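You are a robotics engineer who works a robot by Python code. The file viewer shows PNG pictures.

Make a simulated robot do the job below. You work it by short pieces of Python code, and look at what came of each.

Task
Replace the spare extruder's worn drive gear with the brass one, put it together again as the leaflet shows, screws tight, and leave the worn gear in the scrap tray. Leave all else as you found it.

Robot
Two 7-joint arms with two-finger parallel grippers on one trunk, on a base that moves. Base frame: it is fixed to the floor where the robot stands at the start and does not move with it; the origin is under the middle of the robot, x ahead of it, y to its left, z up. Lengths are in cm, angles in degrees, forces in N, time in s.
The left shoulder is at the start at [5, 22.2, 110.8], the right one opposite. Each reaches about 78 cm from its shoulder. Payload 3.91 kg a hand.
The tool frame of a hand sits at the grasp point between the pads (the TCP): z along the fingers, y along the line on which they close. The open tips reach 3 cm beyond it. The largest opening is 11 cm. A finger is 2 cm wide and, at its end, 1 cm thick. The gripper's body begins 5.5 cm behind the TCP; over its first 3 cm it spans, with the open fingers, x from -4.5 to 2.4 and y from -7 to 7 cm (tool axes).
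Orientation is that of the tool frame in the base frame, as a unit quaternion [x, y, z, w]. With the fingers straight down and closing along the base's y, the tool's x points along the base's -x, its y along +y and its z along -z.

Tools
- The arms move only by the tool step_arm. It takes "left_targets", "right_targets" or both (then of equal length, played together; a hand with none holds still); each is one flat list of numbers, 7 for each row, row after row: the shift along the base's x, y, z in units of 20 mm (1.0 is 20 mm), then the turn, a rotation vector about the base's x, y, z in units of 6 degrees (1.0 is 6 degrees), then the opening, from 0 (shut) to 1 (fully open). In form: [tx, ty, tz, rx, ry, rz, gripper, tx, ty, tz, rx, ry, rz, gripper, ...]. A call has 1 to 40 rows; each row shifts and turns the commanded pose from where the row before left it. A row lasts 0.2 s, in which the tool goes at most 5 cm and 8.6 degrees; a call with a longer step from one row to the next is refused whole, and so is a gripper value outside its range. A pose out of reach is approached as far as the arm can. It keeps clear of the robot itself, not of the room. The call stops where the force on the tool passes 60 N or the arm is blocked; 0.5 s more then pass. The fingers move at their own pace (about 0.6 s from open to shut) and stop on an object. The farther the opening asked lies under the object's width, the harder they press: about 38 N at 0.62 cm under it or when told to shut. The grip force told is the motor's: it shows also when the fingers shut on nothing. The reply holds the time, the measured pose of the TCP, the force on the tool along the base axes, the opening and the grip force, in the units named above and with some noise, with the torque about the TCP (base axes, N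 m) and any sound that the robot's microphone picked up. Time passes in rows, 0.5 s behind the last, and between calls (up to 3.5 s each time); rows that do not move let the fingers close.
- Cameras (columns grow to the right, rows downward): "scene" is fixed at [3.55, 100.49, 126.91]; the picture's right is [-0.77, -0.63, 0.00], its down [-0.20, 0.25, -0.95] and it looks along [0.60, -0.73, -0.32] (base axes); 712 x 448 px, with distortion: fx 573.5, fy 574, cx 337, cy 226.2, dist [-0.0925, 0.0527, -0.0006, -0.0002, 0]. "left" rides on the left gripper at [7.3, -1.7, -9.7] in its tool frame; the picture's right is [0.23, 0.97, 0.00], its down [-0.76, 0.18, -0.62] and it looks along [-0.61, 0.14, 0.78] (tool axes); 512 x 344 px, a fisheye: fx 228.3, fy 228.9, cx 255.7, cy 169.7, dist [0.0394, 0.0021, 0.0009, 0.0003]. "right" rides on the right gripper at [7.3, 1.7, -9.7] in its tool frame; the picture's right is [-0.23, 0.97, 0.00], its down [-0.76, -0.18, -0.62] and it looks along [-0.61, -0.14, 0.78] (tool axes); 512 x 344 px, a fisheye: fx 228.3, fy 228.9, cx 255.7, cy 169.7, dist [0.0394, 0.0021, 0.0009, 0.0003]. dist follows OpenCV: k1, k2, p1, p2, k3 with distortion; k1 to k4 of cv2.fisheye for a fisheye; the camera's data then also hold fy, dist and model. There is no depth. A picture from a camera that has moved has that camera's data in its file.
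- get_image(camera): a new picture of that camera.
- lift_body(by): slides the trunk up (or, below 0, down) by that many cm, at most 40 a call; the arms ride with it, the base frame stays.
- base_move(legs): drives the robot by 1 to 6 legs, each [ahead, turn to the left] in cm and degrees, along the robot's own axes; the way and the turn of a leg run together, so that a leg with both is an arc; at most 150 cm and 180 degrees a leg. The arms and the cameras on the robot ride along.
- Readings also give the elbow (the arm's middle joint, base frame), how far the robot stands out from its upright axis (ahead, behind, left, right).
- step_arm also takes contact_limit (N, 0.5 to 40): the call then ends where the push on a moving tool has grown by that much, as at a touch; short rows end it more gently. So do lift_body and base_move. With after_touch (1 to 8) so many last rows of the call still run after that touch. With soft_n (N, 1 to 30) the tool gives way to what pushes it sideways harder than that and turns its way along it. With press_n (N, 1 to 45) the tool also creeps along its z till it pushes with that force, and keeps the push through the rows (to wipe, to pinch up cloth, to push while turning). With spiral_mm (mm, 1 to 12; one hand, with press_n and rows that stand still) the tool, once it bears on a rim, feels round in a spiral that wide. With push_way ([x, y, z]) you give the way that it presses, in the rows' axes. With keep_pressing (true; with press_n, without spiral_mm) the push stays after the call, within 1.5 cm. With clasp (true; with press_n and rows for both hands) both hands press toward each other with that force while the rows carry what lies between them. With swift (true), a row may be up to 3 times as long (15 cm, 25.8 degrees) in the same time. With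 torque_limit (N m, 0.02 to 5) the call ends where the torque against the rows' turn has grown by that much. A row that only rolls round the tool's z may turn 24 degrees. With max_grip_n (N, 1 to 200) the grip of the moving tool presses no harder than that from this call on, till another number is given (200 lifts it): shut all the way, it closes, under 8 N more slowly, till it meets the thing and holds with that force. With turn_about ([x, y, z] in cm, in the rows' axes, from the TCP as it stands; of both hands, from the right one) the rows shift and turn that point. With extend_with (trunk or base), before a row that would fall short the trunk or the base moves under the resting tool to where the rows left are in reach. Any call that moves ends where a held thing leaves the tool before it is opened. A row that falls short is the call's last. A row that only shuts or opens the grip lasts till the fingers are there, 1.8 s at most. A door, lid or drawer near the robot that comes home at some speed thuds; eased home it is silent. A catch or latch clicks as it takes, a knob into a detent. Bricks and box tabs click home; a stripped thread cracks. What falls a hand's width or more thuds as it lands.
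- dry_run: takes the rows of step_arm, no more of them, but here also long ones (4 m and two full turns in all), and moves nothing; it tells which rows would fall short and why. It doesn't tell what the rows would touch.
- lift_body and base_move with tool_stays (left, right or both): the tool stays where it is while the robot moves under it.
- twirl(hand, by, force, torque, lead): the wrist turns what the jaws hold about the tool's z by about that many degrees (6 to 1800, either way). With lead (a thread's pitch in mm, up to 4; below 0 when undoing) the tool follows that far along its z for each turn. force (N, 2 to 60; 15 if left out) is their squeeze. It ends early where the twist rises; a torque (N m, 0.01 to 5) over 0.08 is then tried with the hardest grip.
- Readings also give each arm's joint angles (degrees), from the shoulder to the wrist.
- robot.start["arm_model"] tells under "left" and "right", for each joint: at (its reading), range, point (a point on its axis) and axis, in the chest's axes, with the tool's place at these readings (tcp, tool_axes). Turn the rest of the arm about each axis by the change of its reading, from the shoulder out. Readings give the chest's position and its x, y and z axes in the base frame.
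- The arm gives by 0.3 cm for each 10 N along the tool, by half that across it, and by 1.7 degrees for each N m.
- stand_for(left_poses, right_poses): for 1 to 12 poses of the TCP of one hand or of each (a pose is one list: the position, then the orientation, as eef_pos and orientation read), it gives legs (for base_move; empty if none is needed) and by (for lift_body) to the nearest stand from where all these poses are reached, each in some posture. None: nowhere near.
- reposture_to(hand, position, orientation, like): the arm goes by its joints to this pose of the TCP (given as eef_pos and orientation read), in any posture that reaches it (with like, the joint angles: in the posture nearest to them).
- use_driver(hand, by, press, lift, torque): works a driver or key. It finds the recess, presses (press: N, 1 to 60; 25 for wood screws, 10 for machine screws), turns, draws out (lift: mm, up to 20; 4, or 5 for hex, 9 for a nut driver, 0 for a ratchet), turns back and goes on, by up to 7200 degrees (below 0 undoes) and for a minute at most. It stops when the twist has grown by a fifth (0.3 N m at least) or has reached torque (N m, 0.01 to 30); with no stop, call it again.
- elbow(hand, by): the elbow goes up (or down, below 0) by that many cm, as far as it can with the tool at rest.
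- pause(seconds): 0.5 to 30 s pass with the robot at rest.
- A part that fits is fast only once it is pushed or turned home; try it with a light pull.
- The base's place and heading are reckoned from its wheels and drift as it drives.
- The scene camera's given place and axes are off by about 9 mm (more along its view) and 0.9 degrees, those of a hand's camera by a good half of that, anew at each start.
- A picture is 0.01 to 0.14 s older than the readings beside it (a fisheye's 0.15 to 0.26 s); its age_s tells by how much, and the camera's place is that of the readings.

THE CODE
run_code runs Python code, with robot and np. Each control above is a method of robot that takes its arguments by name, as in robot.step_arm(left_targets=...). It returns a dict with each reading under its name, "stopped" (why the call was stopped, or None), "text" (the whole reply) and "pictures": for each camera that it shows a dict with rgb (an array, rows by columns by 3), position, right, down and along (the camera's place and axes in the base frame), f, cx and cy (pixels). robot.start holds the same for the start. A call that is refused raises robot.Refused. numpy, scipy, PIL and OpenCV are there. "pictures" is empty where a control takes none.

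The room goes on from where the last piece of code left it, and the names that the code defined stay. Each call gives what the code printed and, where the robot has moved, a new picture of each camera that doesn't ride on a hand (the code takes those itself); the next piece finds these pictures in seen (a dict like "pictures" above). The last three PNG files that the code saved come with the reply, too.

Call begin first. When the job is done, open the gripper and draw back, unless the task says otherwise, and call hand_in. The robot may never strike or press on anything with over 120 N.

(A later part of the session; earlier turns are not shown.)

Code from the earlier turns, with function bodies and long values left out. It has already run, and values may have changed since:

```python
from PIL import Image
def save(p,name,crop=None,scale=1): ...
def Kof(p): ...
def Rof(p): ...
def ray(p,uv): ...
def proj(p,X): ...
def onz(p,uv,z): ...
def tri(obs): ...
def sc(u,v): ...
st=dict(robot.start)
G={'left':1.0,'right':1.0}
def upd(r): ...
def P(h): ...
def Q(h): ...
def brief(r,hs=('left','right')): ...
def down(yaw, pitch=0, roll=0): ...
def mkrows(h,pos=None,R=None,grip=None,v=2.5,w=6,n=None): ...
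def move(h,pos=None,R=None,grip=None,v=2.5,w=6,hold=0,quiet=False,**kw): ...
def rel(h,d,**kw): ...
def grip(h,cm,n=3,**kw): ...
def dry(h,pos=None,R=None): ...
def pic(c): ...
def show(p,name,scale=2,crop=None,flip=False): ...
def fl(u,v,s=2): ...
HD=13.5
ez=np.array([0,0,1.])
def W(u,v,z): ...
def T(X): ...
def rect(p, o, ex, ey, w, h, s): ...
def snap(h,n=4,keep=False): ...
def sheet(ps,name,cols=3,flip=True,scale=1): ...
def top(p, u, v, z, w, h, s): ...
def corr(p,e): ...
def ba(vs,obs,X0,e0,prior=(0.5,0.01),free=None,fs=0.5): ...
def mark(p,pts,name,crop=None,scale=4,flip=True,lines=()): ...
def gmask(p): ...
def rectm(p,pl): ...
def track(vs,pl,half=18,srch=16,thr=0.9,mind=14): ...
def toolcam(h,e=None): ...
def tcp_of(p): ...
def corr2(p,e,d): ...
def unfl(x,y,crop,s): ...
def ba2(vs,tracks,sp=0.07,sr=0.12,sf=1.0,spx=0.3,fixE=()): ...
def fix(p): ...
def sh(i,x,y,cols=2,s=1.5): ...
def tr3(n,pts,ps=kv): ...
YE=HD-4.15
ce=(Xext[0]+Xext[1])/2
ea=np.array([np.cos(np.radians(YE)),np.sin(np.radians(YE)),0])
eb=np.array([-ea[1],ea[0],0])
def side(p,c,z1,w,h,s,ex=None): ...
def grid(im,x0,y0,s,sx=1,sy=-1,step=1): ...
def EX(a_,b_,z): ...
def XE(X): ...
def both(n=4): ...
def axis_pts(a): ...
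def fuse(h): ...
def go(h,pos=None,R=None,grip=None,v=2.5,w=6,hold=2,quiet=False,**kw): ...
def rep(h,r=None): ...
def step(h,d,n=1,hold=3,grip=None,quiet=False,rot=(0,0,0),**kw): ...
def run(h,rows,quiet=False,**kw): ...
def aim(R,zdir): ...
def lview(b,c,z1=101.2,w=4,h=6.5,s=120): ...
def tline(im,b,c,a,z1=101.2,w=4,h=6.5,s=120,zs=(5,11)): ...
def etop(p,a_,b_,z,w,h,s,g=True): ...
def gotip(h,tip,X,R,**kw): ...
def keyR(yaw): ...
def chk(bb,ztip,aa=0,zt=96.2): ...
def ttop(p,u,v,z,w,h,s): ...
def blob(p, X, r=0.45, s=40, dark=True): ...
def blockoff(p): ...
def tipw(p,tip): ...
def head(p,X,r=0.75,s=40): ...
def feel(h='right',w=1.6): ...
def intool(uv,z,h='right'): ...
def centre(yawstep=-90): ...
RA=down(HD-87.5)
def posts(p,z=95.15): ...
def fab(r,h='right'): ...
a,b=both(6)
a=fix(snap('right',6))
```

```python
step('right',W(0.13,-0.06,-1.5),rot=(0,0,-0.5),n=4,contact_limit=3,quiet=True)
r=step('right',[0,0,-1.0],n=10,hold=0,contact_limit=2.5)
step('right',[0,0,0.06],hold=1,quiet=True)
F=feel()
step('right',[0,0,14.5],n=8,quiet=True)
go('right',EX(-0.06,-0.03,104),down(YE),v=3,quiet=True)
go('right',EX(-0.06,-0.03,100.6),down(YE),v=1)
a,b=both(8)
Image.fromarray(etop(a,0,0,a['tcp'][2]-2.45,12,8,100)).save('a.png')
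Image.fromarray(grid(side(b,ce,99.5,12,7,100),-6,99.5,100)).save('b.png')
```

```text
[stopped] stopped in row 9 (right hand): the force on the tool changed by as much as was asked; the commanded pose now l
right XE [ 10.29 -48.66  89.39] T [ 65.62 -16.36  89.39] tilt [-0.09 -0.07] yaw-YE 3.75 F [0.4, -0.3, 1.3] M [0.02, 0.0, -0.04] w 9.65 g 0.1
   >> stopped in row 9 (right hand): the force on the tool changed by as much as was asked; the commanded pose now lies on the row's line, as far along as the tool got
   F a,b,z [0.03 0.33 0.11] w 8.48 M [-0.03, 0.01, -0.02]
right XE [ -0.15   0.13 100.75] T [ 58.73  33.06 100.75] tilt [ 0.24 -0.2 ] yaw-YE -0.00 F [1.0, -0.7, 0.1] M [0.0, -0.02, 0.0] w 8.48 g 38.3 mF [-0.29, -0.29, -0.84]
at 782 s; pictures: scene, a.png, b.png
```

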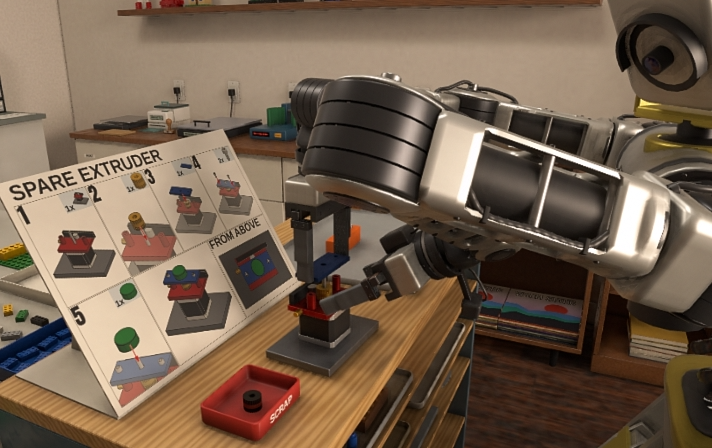

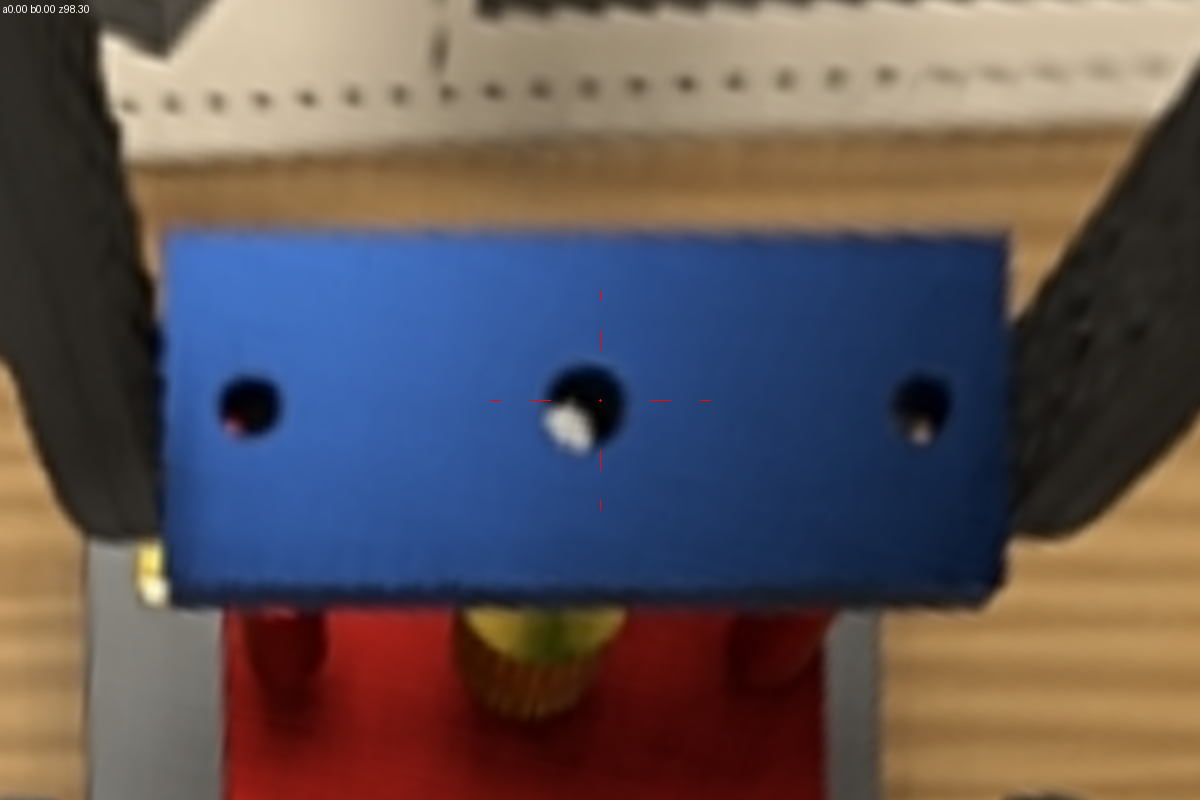

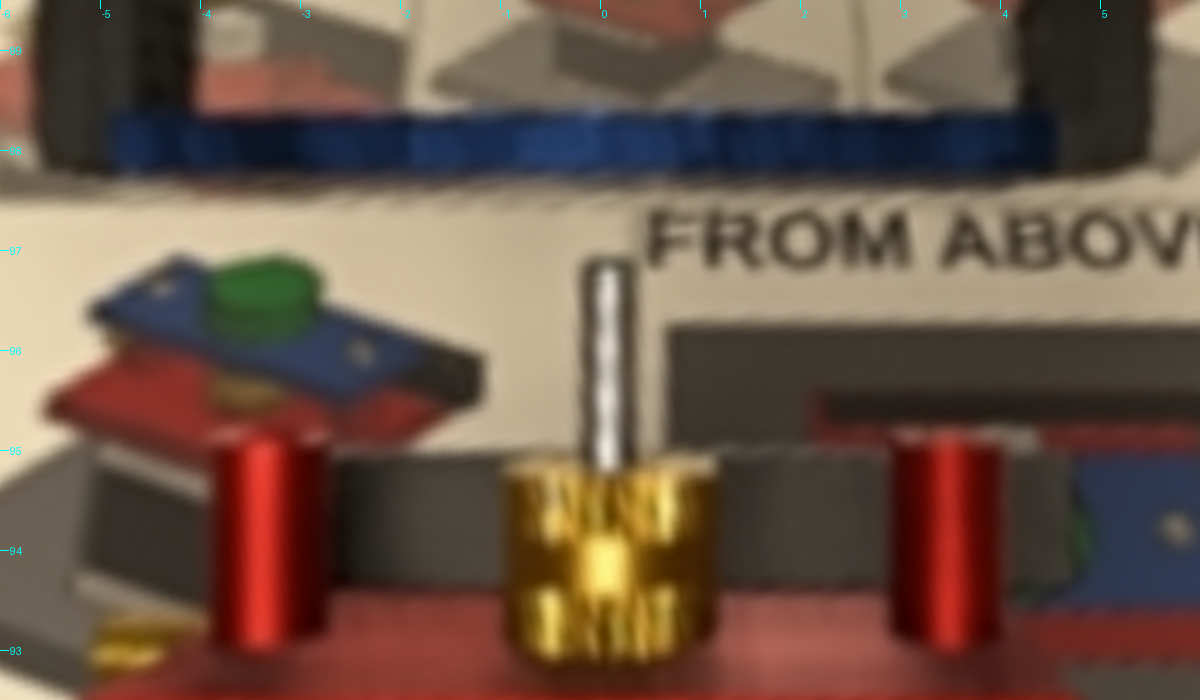

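```python
step('right',-eb*0.1-ea*0.02-ez*0.4,n=2)
r=step('right',[0,0,-1.7],n=14,contact_limit=2.5)
a,b=both(8)
Image.fromarray(etop(a,0,0,a['tcp'][2]-2.5,12,8,100)).save('a.png')
Image.fromarray(grid(side(b,ce,99.5,12,7,100),-6,99.5,100)).save('b.png')
```

```text
right XE [ -0.21  -0.08 100.34] T [ 58.66  32.85 100.34] tilt [ 0.24 -0.21] yaw-YE -0.05 F [1.0, -0.2, -0.2] M [-0.01, 0.0, 0.01] w 8.48 g 38.3 mF [-0.22, -0.2, -0.41]
right XE [-0.11 -0.1  98.77] T [58.76 32.83 98.77] tilt [ 0.23 -0.25] yaw-YE -0.03 F [-1.3, -0.4, -0.4] M [0.0, 0.0, -0.01] w 8.48 g 37.8 mF [-0.04, 0.02, -1.04]
at 786 s; pictures: scene, a.png, b.png
```

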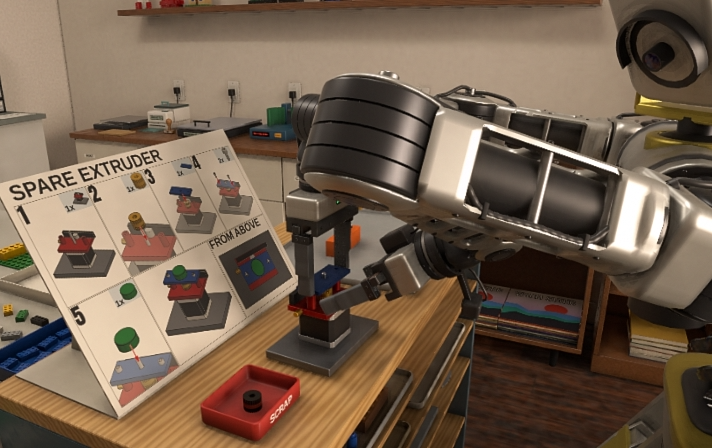

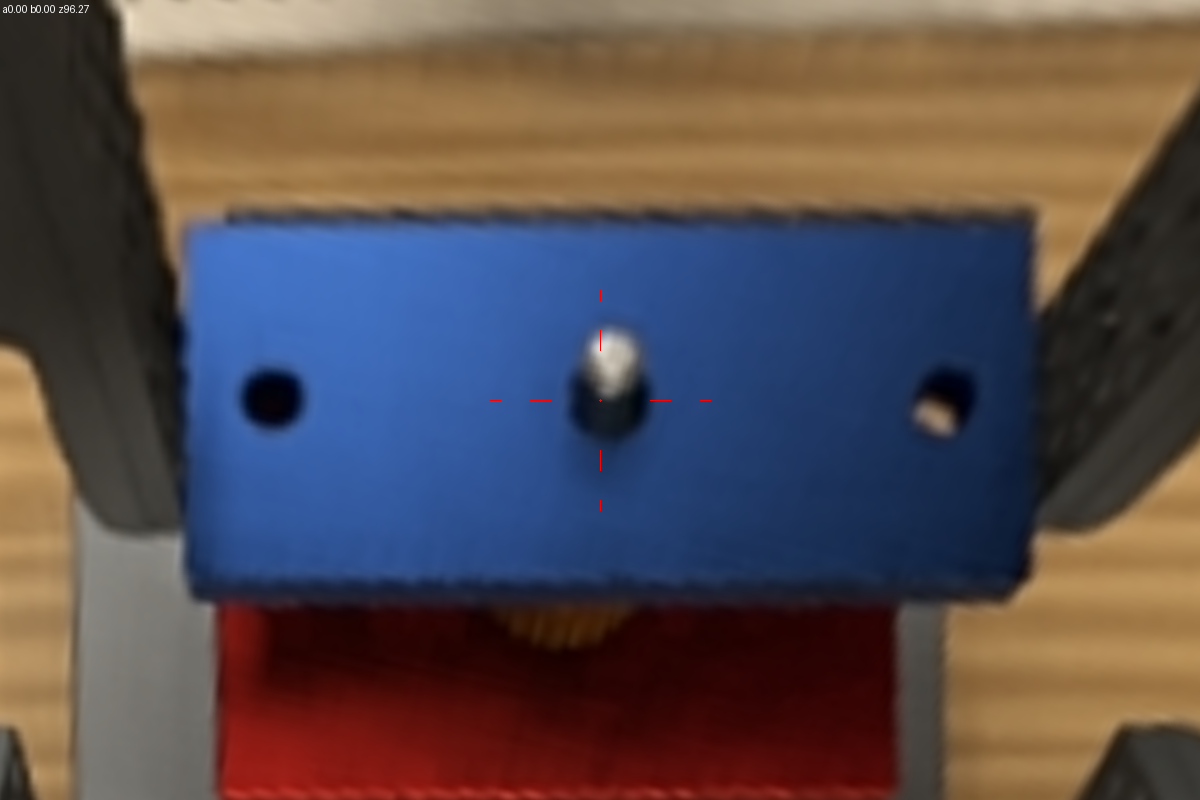

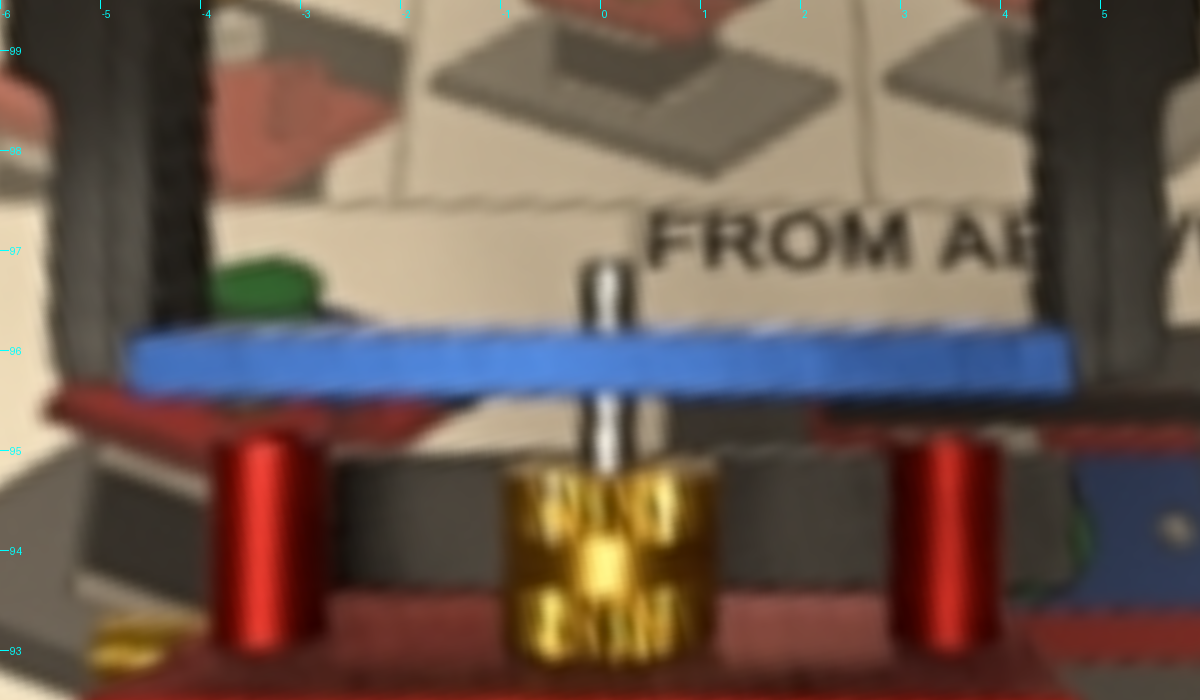

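```python
step('right',eb*0.07,quiet=True)
r=step('right',[0,0,-0.9],n=10,hold=0,contact_limit=2.5)
a,b=both(8)
Image.fromarray(etop(a,0,0,95.7,12,6,100)).save('a.png')
```

```text
[stopped] stopped in row 8 (right hand): the force on the tool changed by as much as was asked; the commanded pose now l
right XE [-0.26  0.05 98.2 ] T [58.62 32.98 98.2 ] tilt [ 0.21 -0.2 ] yaw-YE -0.01 F [0.2, 0.2, 0.2] M [0.04, 0.0, 0.0] w 8.48 g 38.3
   >> stopped in row 8 (right hand): the force on the tool changed by as much as was asked; the commanded pose now lies on the row's line, as far along as the tool got
at 790 s; pictures: scene, a.png
```

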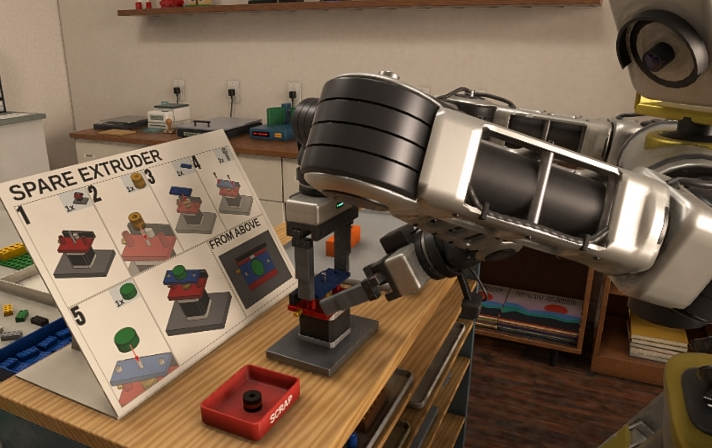

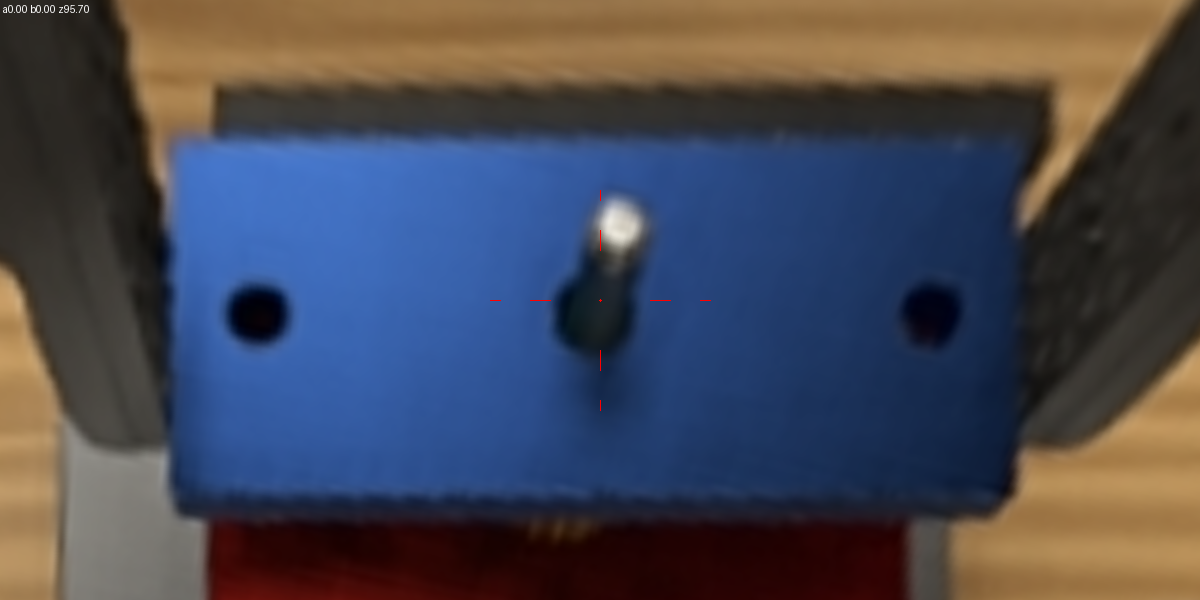

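```python
step('right',[0,0,0],grip=9.0/11,hold=3,quiet=True)
step('right',[0,0,0],grip=9.8/11,hold=2,quiet=True)
step('right',[0,0,3],n=4)
ims=[]
for bb in (-3.39,3.39):
    go('right',EX(6.0,bb-2.3,101.0),down(YE),v=1.5,quiet=True)
    a=fix(snap('right',10)); 
    im=etop(a,-0.06,bb,95.7,2.4,2.4,200); ims.append(np.clip((im/255.)**0.55*255,0,255).astype(np.uint8))
sheet(ims,'a.png',cols=2,flip=False)
```

```text
right XE [ -0.31  -0.04 101.29] T [ 58.57  32.9  101.29] tilt [ 0.18 -0.2 ] yaw-YE 0.06 F [0.2, 0.0, -0.6] M [-0.03, 0.01, -0.03] w 9.80 g 0.0 mF [0.12, 0.15, 0.19]
at 796 s; pictures: scene, a.png
```

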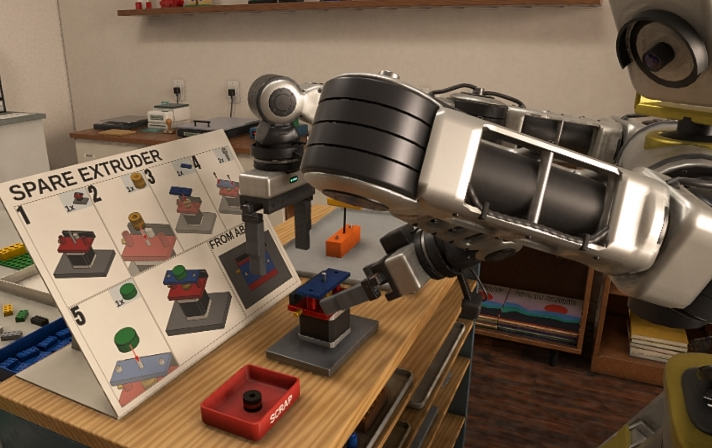

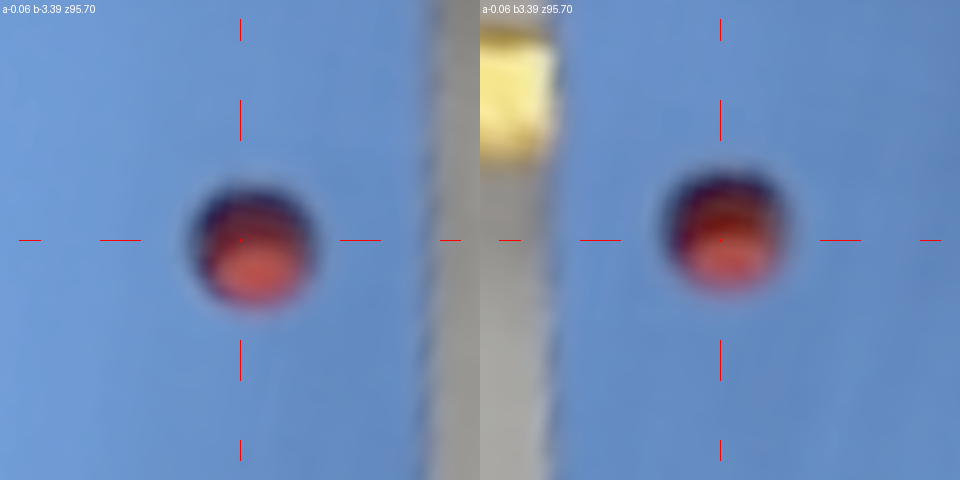

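```python
step('right',[0,0,3.5],n=2,quiet=True,grip=1.7/11)
go('right',W(64,15,104.5),down(HD+60),v=3,w=8,quiet=True)
RB=down(HD+92.5)
go('right',W(71.87,-5.7,104.5),RB,v=3,quiet=True)
go('right',W(71.87,-5.62,98),RB,v=1.5,contact_limit=4,quiet=True)
go('right',W(71.87,-5.6,93.8),RB,v=1,contact_limit=4)
a=fix(snap('right',8))
Image.fromarray(ttop(a,71.87,-5.6,90.04,3,3,200)).save('a.png')
```

```text
right XE [ 15.66 -37.37  93.79] T [71.79 -5.49 93.79] tilt [-0.03 -0.08] yaw-YE 96.86 F [-0.1, -0.6, 0.4] M [-0.02, -0.01, 0.01] w 1.68 g 0.0 mF [0.35, 0.38, -0.32]
at 807 s; pictures: scene, a.png
```

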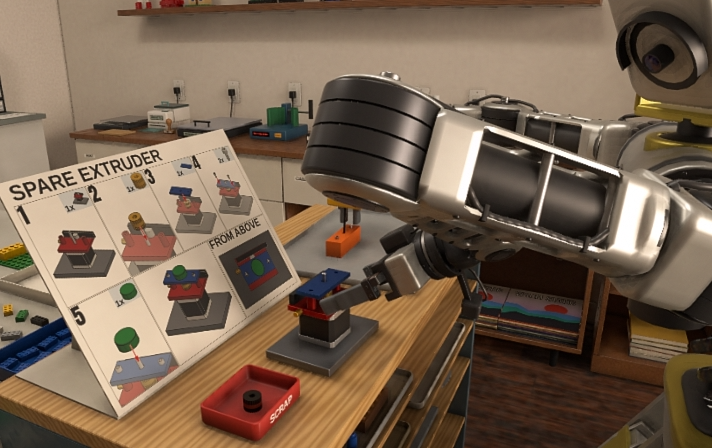

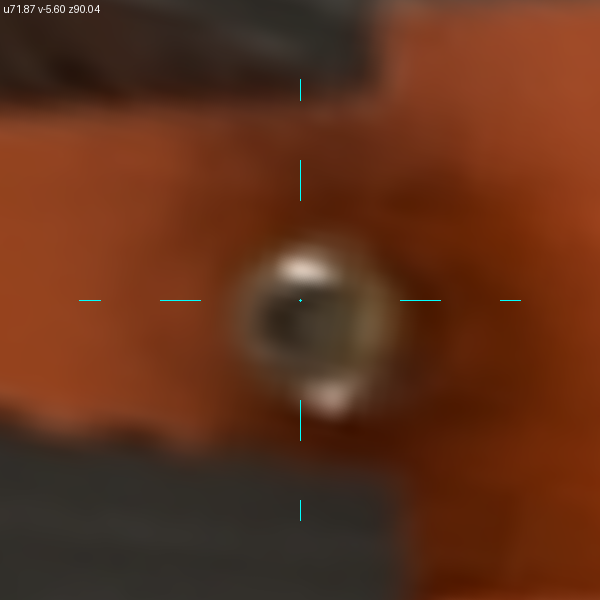

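```python
step('right',W(-0.02,-0.15,-0.5),n=2,quiet=True)
r=step('right',[0,0,-1.0],n=10,hold=0,contact_limit=2.5)
step('right',[0,0,0.04],hold=1,quiet=True)
F=feel()
r=step('right',[0,0,2.0],n=12,contact_limit=3)
a=fix(snap('right',8)); cr=(215,95,285,160)
mark(a,[(proj(a,tipw(a,np.array([0,0,4.2]))),'cyan'),(proj(a,tipw(a,np.array([0,0,2.55]))),'cyan')],'a.png',cr,12);
```

```text
[stopped] stopped in row 10 (right hand): the force on the tool changed by as much as was asked; the commanded pose now 
right XE [ 15.66 -37.7   92.6 ] T [71.76 -5.82 92.6 ] tilt [-0.01 -0.07] yaw-YE 96.90 F [-0.3, 0.2, -0.8] M [0.0, 0.01, -0.03] w 1.68 g 0.1
   >> stopped in row 10 (right hand): the force on the tool changed by as much as was asked; the commanded pose now lies on the row's line, as far along as the tool got
   F a,b,z [0.07 0.28 0.74] w 0.68 M [-0.07, 0.01, 0.02]
right XE [ 15.68 -37.73  94.6 ] T [71.79 -5.85 94.6 ] tilt [-0.04 -0.16] yaw-YE 96.80 F [0.8, -0.1, 0.7] M [-0.04, -0.02, 0.0] w 0.68 g 37.5 mF [-0.03, 0.1, 0.17]
at 818 s; pictures: scene, a.png
```

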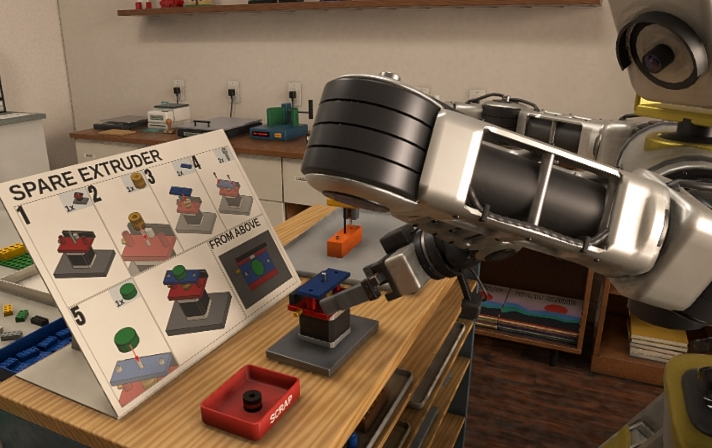

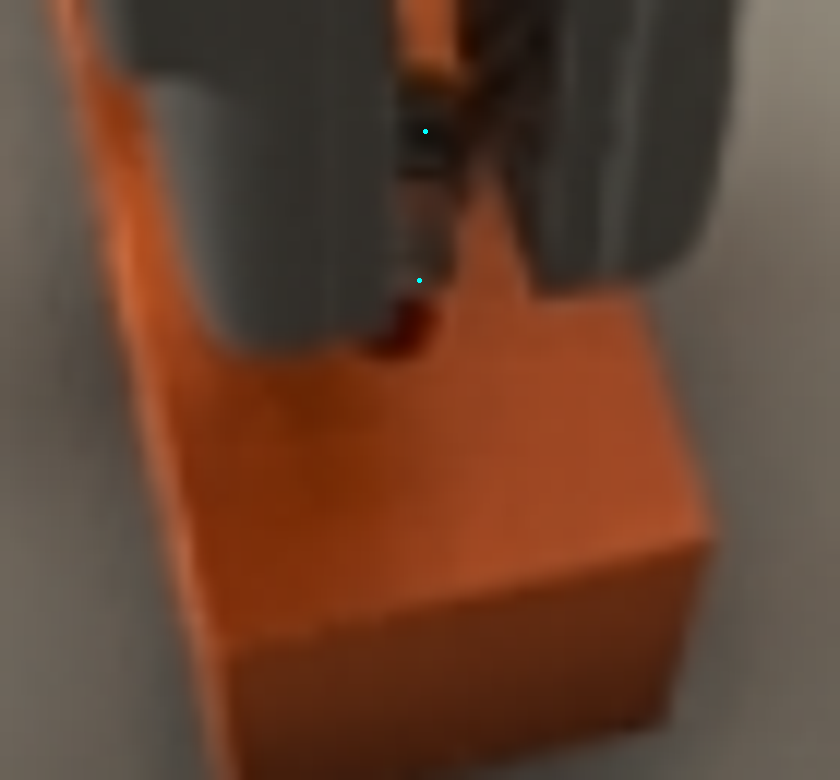

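```python
step('right',[0,0,10],n=6,quiet=True)
ST=np.array([0,0,4.2])
go('right',EX(-0.06,-3.42,104.5),down(YE+90),v=3,quiet=True)
go('right',EX(-0.06,-3.42,101.4),down(YE+90),v=1)
def hole(p,bb,z=95.7,r=0.45):
    q=dict(p); q['rgb']=p['rgb'][...,::-1]; return blob(q,EX(-0.06,bb,z),r=r)
ims=[]
c=EX(0,-3.39,0)
a,b=both(6); ims.append(tline(lview(b,c,z1=99.7,w=4,h=5.5),b,c,a,z1=99.7,zs=(2,5))); X,dd=hole(a,-3.42); print(XE(X),dd,XE(tipw(a,ST)))
m1=mark(a,[(proj(a,tipw(a,ST)),'cyan'),(proj(a,X),'lime')],None,cr,9)
go('right',None,down(YE),w=8)
a,b=both(6); ims.append(tline(lview(b,c,z1=99.7,w=4,h=5.5),b,c,a,z1=99.7,zs=(2,5))); X,dd=hole(a,-3.42); print(XE(X),dd,XE(tipw(a,ST)))
m2=mark(a,[(proj(a,tipw(a,ST)),'cyan'),(proj(a,X),'lime')],None,cr,9)
sheet(ims,'b.png',cols=2,flip=False); sheet([m1,m2],'a.png',cols=2,flip=False)
```

```text
right XE [  0.03  -3.39 101.49] T [ 58.66  29.54 101.49] tilt [-0.05  0.16] yaw-YE 89.99 F [0.0, 0.8, 0.7] M [-0.01, 0.0, 0.01] w 0.68 g 38.0 mF [0.23, -0.22, -0.76]
[-0.09 -3.5  95.7 ] 0.534704545342327 [ 0.02 -3.38 97.29]
right XE [ -0.    -3.4  101.61] T [ 58.63  29.52 101.61] tilt [-0.01 -0.16] yaw-YE -0.31 F [0.5, -0.5, -0.4] M [-0.01, 0.01, 0.04] w 0.68 g 38.6 mF [-0.26, -0.02, -0.12]
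[-0.05 -3.4  95.7 ] 0.5875975657964869 [-0.   -3.42 97.41]
at 827 s; pictures: scene, b.png, a.png
```

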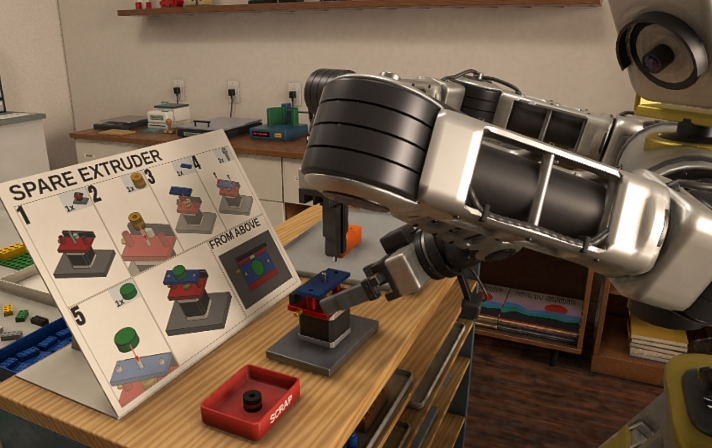

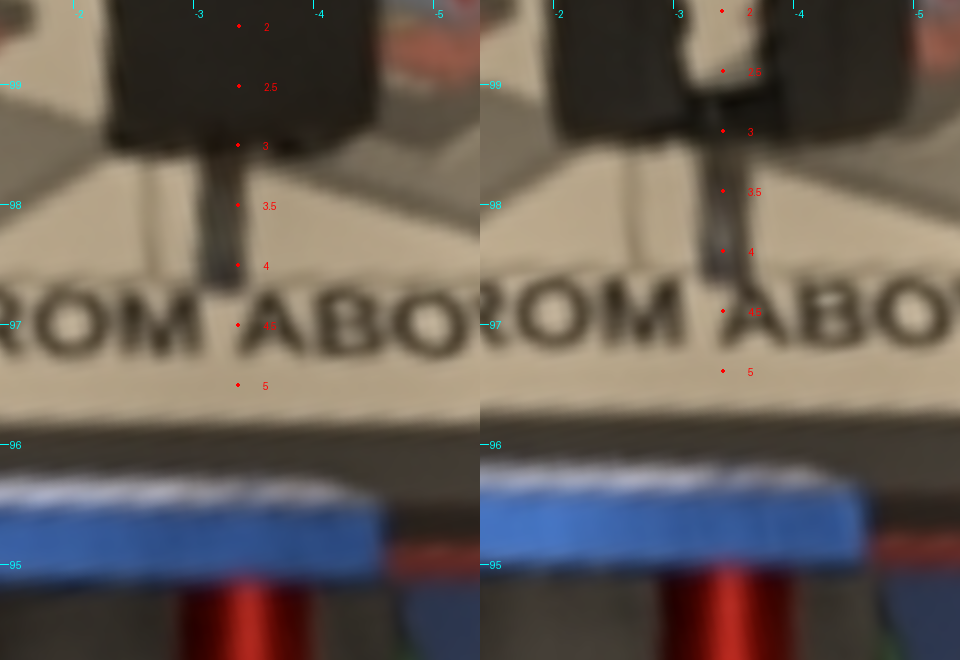

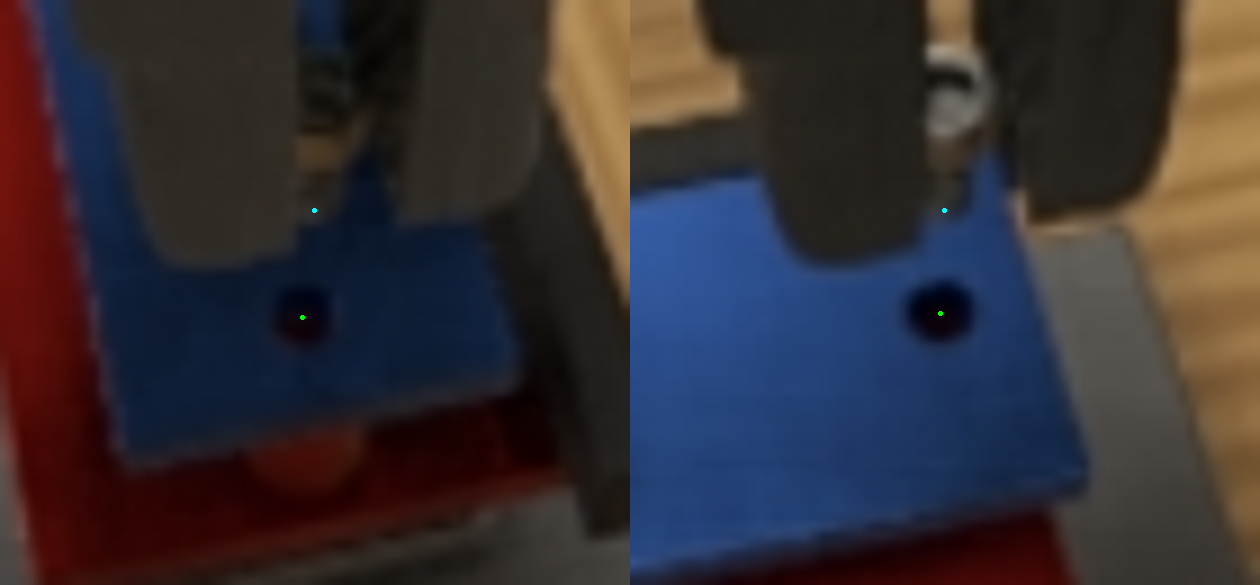

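```python
ST=np.array([-0.11,0,4.25])
step('right',-ea*0.12-ez*0.5,n=2)
a,b=both(6); X,dd=hole(a,-3.42,r=0.42); print(XE(X),dd,XE(tipw(a,ST)))
mark(a,[(proj(a,tipw(a,ST)),'cyan'),(proj(a,X),'lime')],'a.png',cr,9)
step('right',-ez*0.7,n=2,quiet=True)
r=step('right',[0,0,-1.6],n=16,hold=0,contact_limit=2)
a,b=both(6); Image.fromarray(lview(b,c,z1=99.7,w=4,h=5.5)).save('b.png'); print(XE(tipw(a,ST)))
```

```text
right XE [ -0.11  -3.48 101.01] T [ 58.52  29.45 101.01] tilt [-0.03 -0.08] yaw-YE -0.17 F [-0.1, 0.1, 0.8] M [0.01, -0.04, 0.03] w 0.68 g 38.5 mF [-0.13, -0.26, -0.4]
[-0.05 -3.4  95.7 ] 0.6069822509410157 [ 0.   -3.49 96.76]
   [stopped] stopped in row 13 (right hand): the force on the tool changed by as much as was asked; the commanded pose now 
right XE [-0.18 -3.41 99.14] T [58.46 29.52 99.14] tilt [-0.08 -0.13] yaw-YE -0.19 F [0.4, -0.2, -0.9] M [-0.01, -0.02, -0.03] w 0.68 g 37.5
   >> stopped in row 13 (right hand): the force on the tool changed by as much as was asked; the commanded pose now lies on the row's line, as far along as the tool got
[-0.07 -3.42 94.89]
at 832 s; pictures: scene, a.png, b.png
```

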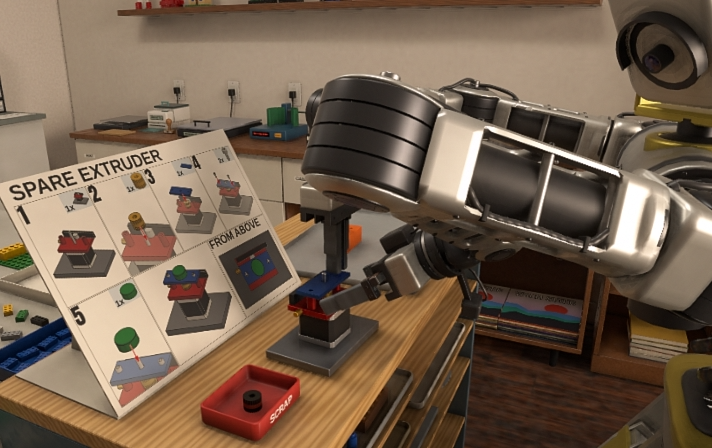

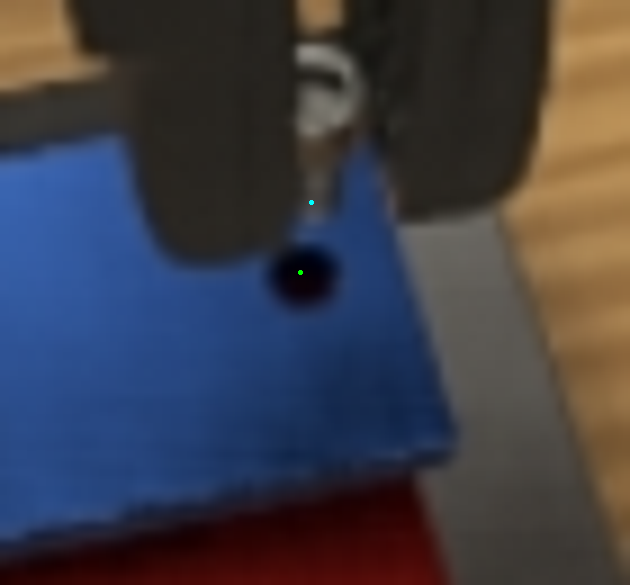

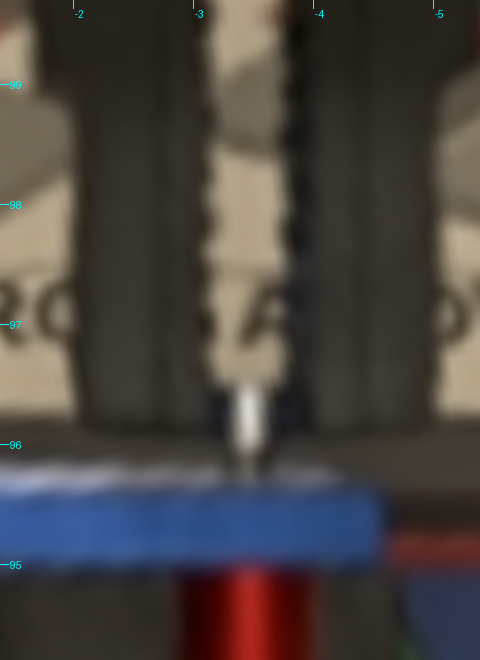

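```python
step('right',[0,0,0],grip=1.6/11,hold=4,quiet=True)
step('right',ea*0.11-ez*0.03,quiet=True)
step('right',[0,0,0],rot=(0,0,90),n=8)
F=feel()
step('right',[0,0,-0.06],hold=3)
r=upd(robot.twirl(hand='right',by=720,force=15,lead=0.7)); rep('right',r); print(r['time_s'])
G['right']=st['right_width']/11
a,b=both(6); Image.fromarray(lview(b,c,z1=99.7,w=6,h=5.5)).save('b.png')
```

```text
right XE [-0.02 -3.36 99.18] T [58.61 29.57 99.18] tilt [ 0.   -0.09] yaw-YE 89.99 F [1.2, -0.5, -0.2] M [-0.02, 0.01, 0.0] w 1.55 g 0.1 mF [-0.15, 0.07, -0.35]
   F a,b,z [ 0.93 -0.56  0.04] w 0.73 M [0.0, -0.04, -0.04]
right XE [-0.   -3.36 99.19] T [58.63 29.56 99.19] tilt [ 0.07 -0.05] yaw-YE 89.99 F [0.8, 0.9, -0.4] M [-0.02, -0.04, 0.04] w 0.73 g 37.7 mF [1.02, 0.05, 0.43]
right XE [-0.19 -3.45 99.04] T [58.44 29.49 99.04] tilt [0.23 0.05] yaw-YE 89.26 F [-0.6, 0.0, 0.3] M [-0.03, 0.03, -0.02] w 1.52 g 0.0 mF [-0.11, -0.34, -0.17]
   >> fingers rolled: 720.0 | strokes: 6
883.3
at 883 s; pictures: scene, b.png
```

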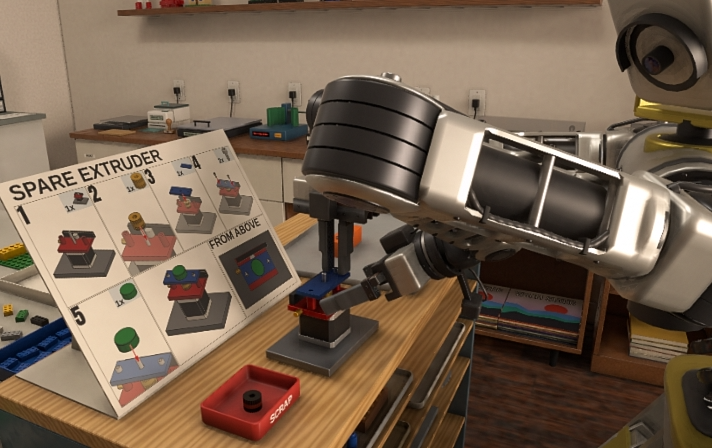

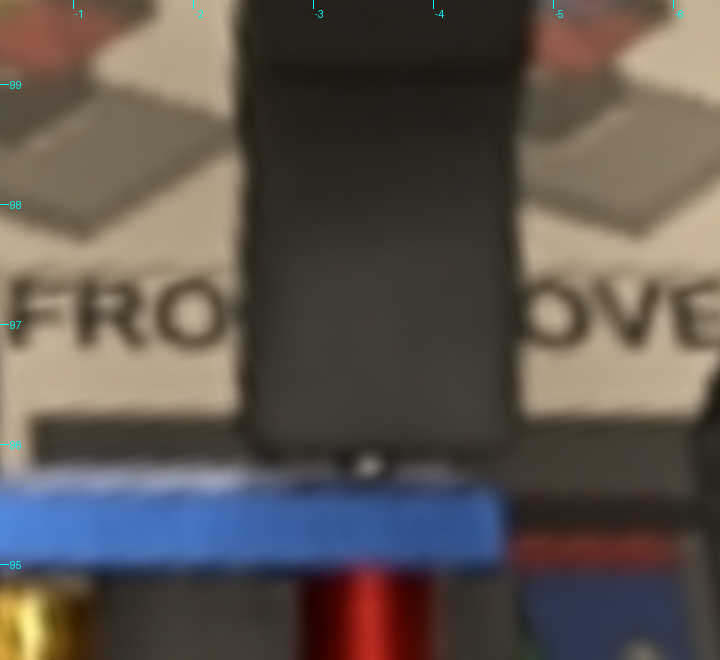

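```python
step('right',[0,0,3],n=4,grip=1.7/11,quiet=True)
a,b=both(6); Image.fromarray(grid(side(b,ce,98.5,10,5,120),-5,98.5,120)).save('b.png')
print(XE(hole(a,3.35)[0]))
step('right',[0,0,2.5],n=2,quiet=True)
go('right',W(64,15,104.7),down(HD),v=3,w=8,quiet=True)
go('right',W(71.57,1.45,104.5),RA,v=3,w=8,quiet=True)
a=fix(snap('right',4)); show(a,'c.png',flip=True,scale=1.5)
go('right',W(71.57,1.4,98),RA,v=1.5,contact_limit=4,quiet=True)
go('right',W(71.57,1.35,93.8),RA,v=1,contact_limit=4)
a=fix(snap('right',8))
Image.fromarray(ttop(a,71.57,1.35,90.04,3,3,200)).save('a.png')
```

```text
code40:19: RuntimeWarning: divide by zero encountered in divide
  w=np.clip((bg-im)/(bg-lo)-.3,0,.4)*(rr<r); cx,cy=(w*xx).sum()/w.sum(),(w*yy).sum()/w.sum()
code40:19: RuntimeWarning: invalid value encountered in divide
  w=np.clip((bg-im)/(bg-lo)-.3,0,.4)*(rr<r); cx,cy=(w*xx).sum()/w.sum(),(w*yy).sum()/w.sum()
numpy/_core/fromnumeric.py:3860: RuntimeWarning: Mean of empty slice.
  return _methods._mean(a, axis=axis, dtype=dtype,
numpy/_core/_methods.py:144: RuntimeWarning: invalid value encountered in scalar divide
  ret = ret.dtype.type(ret / rcount)
Traceback (most recent call last):
  File "code89", line 4, in <module>
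    print(XE(hole(a,3.35)[0]))
             ~~~~^^^^^^^^
  File "code86", line 7, in hole
    q=dict(p); q['rgb']=p['rgb'][...,::-1]; return blob(q,EX(-0.06,bb,z),r=r)
                                                   ~~~~^^^^^^^^^^^^^^^^^^^^^^
  File "code40", line 18, in blob
    rr=np.hypot(xx-cx,yy-cy)/s; bg=np.median(im[(rr>r*.9)&(rr<r*1.2)]); lo=np.percentile(im[rr<r],5)
                                                                           ~~~~~~~~~~~~~^^^^^^^^^^^^
IndexError: index -1 is out of bounds for axis 0 with size 0
at 885 s; pictures: scene, b.png
```

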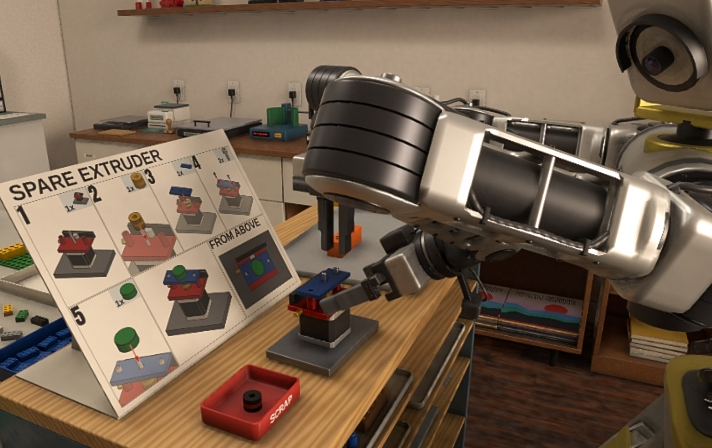

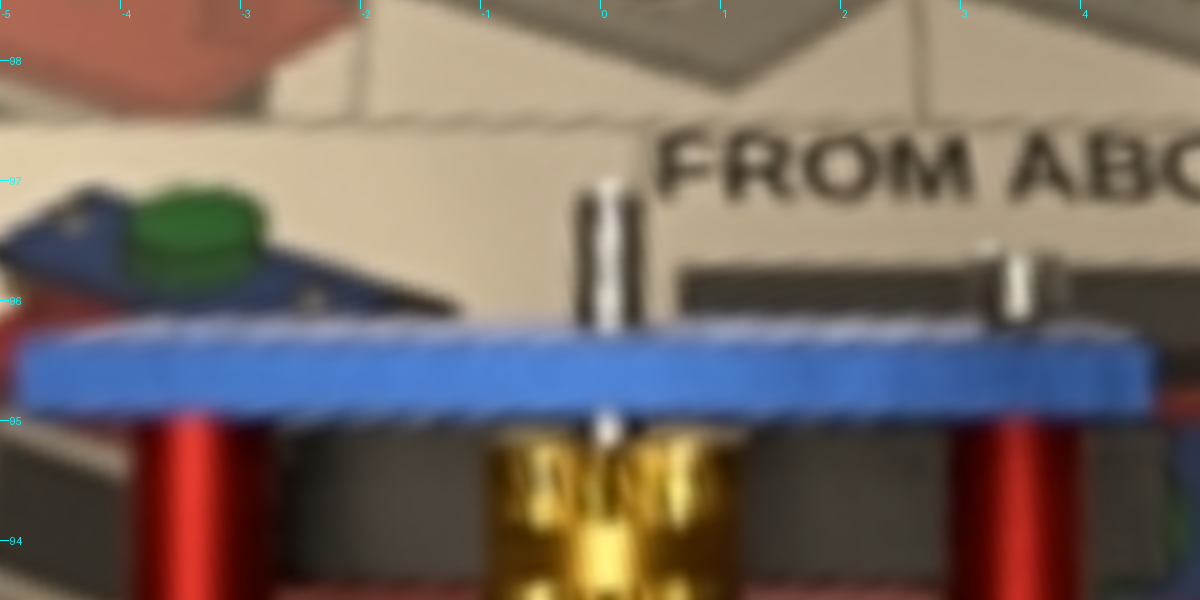

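```python
step('right',[0,0,2.5],n=2,quiet=True)
go('right',W(64,15,104.7),down(HD),v=3,w=8,quiet=True)
go('right',W(71.57,1.45,104.5),RA,v=3,w=8,quiet=True)
a=fix(snap('right',4)); show(a,'c.png',flip=True,scale=1.5)
go('right',W(71.57,1.4,98),RA,v=1.5,contact_limit=4,quiet=True)
go('right',W(71.57,1.35,93.8),RA,v=1,contact_limit=4)
a=fix(snap('right',8))
Image.fromarray(ttop(a,71.57,1.35,90.04,3,3,200)).save('a.png')
```

```text
right XE [ 14.93 -30.8   93.75] T [71.55  1.12 93.75] tilt [0.11 0.34] yaw-YE -83.27 F [0.3, 0.1, -0.1] M [0.01, 0.01, -0.02] w 1.69 g 0.0 mF [-0.16, 0.08, 0.01]
at 897 s; pictures: scene, c.png, a.png
```

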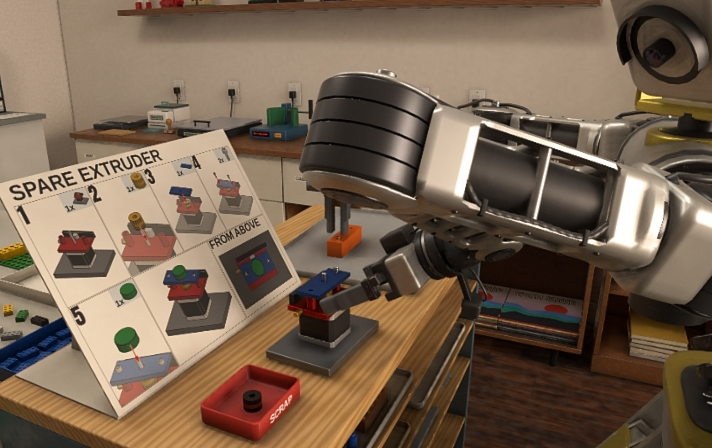

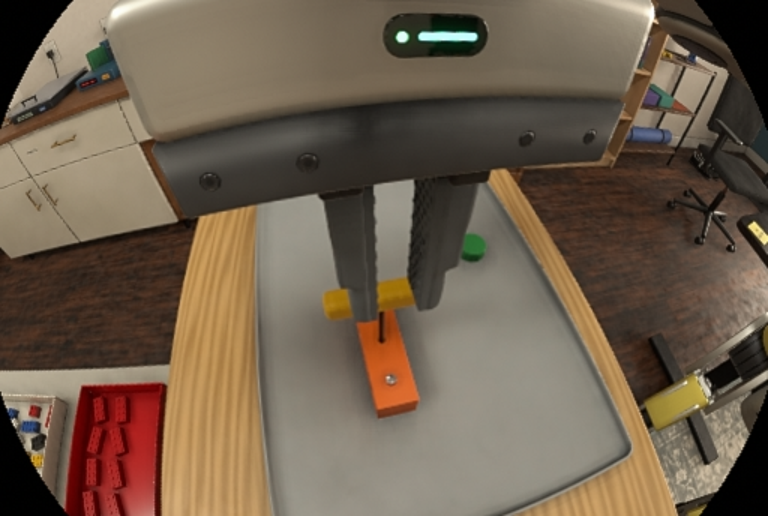

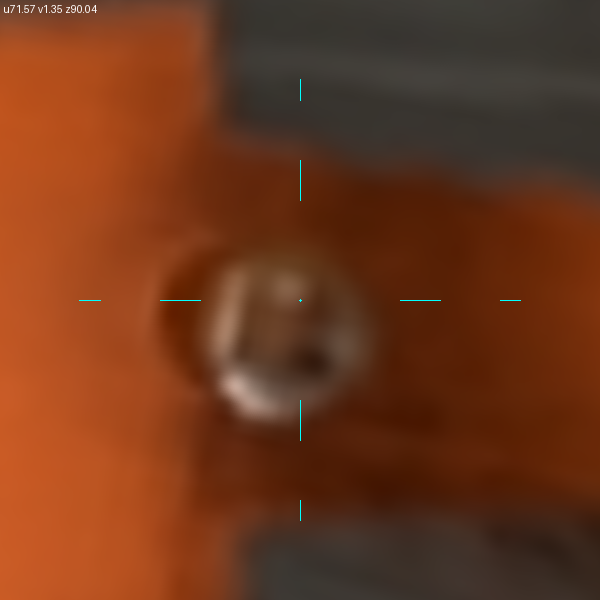

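```python
step('right',W(-0.15,0.19,-0.5),n=2,quiet=True)
r=step('right',[0,0,-1.0],n=10,hold=0,contact_limit=2.5)
step('right',[0,0,0.04],hold=1,quiet=True)
F=feel()
r=step('right',[0,0,2.0],n=12,contact_limit=3)
step('right',[0,0,10],n=6,quiet=True)
ST=np.array([0,0,4.25])
go('right',W(62,15,104.7),down(HD),v=3,w=8,quiet=True)
go('right',EX(-0.06,3.34,104.5),down(YE+90),v=3,w=8,quiet=True)
go('right',EX(-0.06,3.34,101.4),down(YE+90),v=1)
ims=[]
c=EX(0,3.39,0)
a,b=both(6); ims.append(tline(lview(b,c,z1=99.7,w=4,h=5.5),b,c,a,z1=99.7,zs=(2,5))); X,dd=hole(a,3.34); print(XE(X),dd,XE(tipw(a,ST)))
m1=mark(a,[(proj(a,tipw(a,ST)),'cyan'),(proj(a,X),'lime')],None,cr,9)
go('right',None,down(YE),w=8)
a,b=both(6); ims.append(tline(lview(b,c,z1=99.7,w=4,h=5.5),b,c,a,z1=99.7,zs=(2,5))); X,dd=hole(a,3.34); print(XE(X),dd,XE(tipw(a,ST)))
m2=mark(a,[(proj(a,tipw(a,ST)),'cyan'),(proj(a,X),'lime')],None,cr,9)
sheet(ims,'b.png',cols=2,flip=False); sheet([m1,m2],'a.png',cols=2,flip=False)
```

```text
[stopped] stopped in row 10 (right hand): the force on the tool changed by as much as was asked; the commanded pose now 
right XE [ 14.88 -30.51  92.58] T [71.51  1.41 92.58] tilt [0.13 0.24] yaw-YE -83.19 F [-0.2, 0.4, 0.0] M [0.01, 0.0, -0.02] w 1.69 g 0.1
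   >> stopped in row 10 (right hand): the force on the tool changed by as much as was asked; the commanded pose now lies on the row's line, as far along as the tool got
   F a,b,z [-0.24 -0.15  0.49] w 0.7 M [0.0, -0.03, 0.02]
right XE [ 14.82 -30.56  94.67] T [71.45  1.36 94.67] tilt [0.15 0.26] yaw-YE -83.20 F [0.3, 0.0, -0.3] M [0.04, -0.01, 0.02] w 0.70 g 37.4 mF [0.07, -0.16, 0.02]
right XE [ -0.     3.51 101.15] T [ 59.13  36.41 101.15] tilt [-0.1  -0.11] yaw-YE 90.17 F [-0.3, -0.3, 0.0] M [0.0, 0.01, -0.01] w 0.70 g 38.1 mF [0.27, 0.03, -0.16]
[ 0.02  3.45 95.7 ] 0.5613868611283175 [-0.01  3.5  96.9 ]
right XE [ -0.13   3.48 101.26] T [ 59.01  36.4  101.26] tilt [-0.06  0.25] yaw-YE -0.10 F [-0.8, -0.3, 0.1] M [0.01, 0.01, 0.0] w 0.70 g 37.9 mF [0.18, -0.48, -0.15]
[-0.1   3.34 95.7 ] 0.5709190596935243 [-0.13  3.5  97.01]
at 919 s; pictures: scene, b.png, a.png
```

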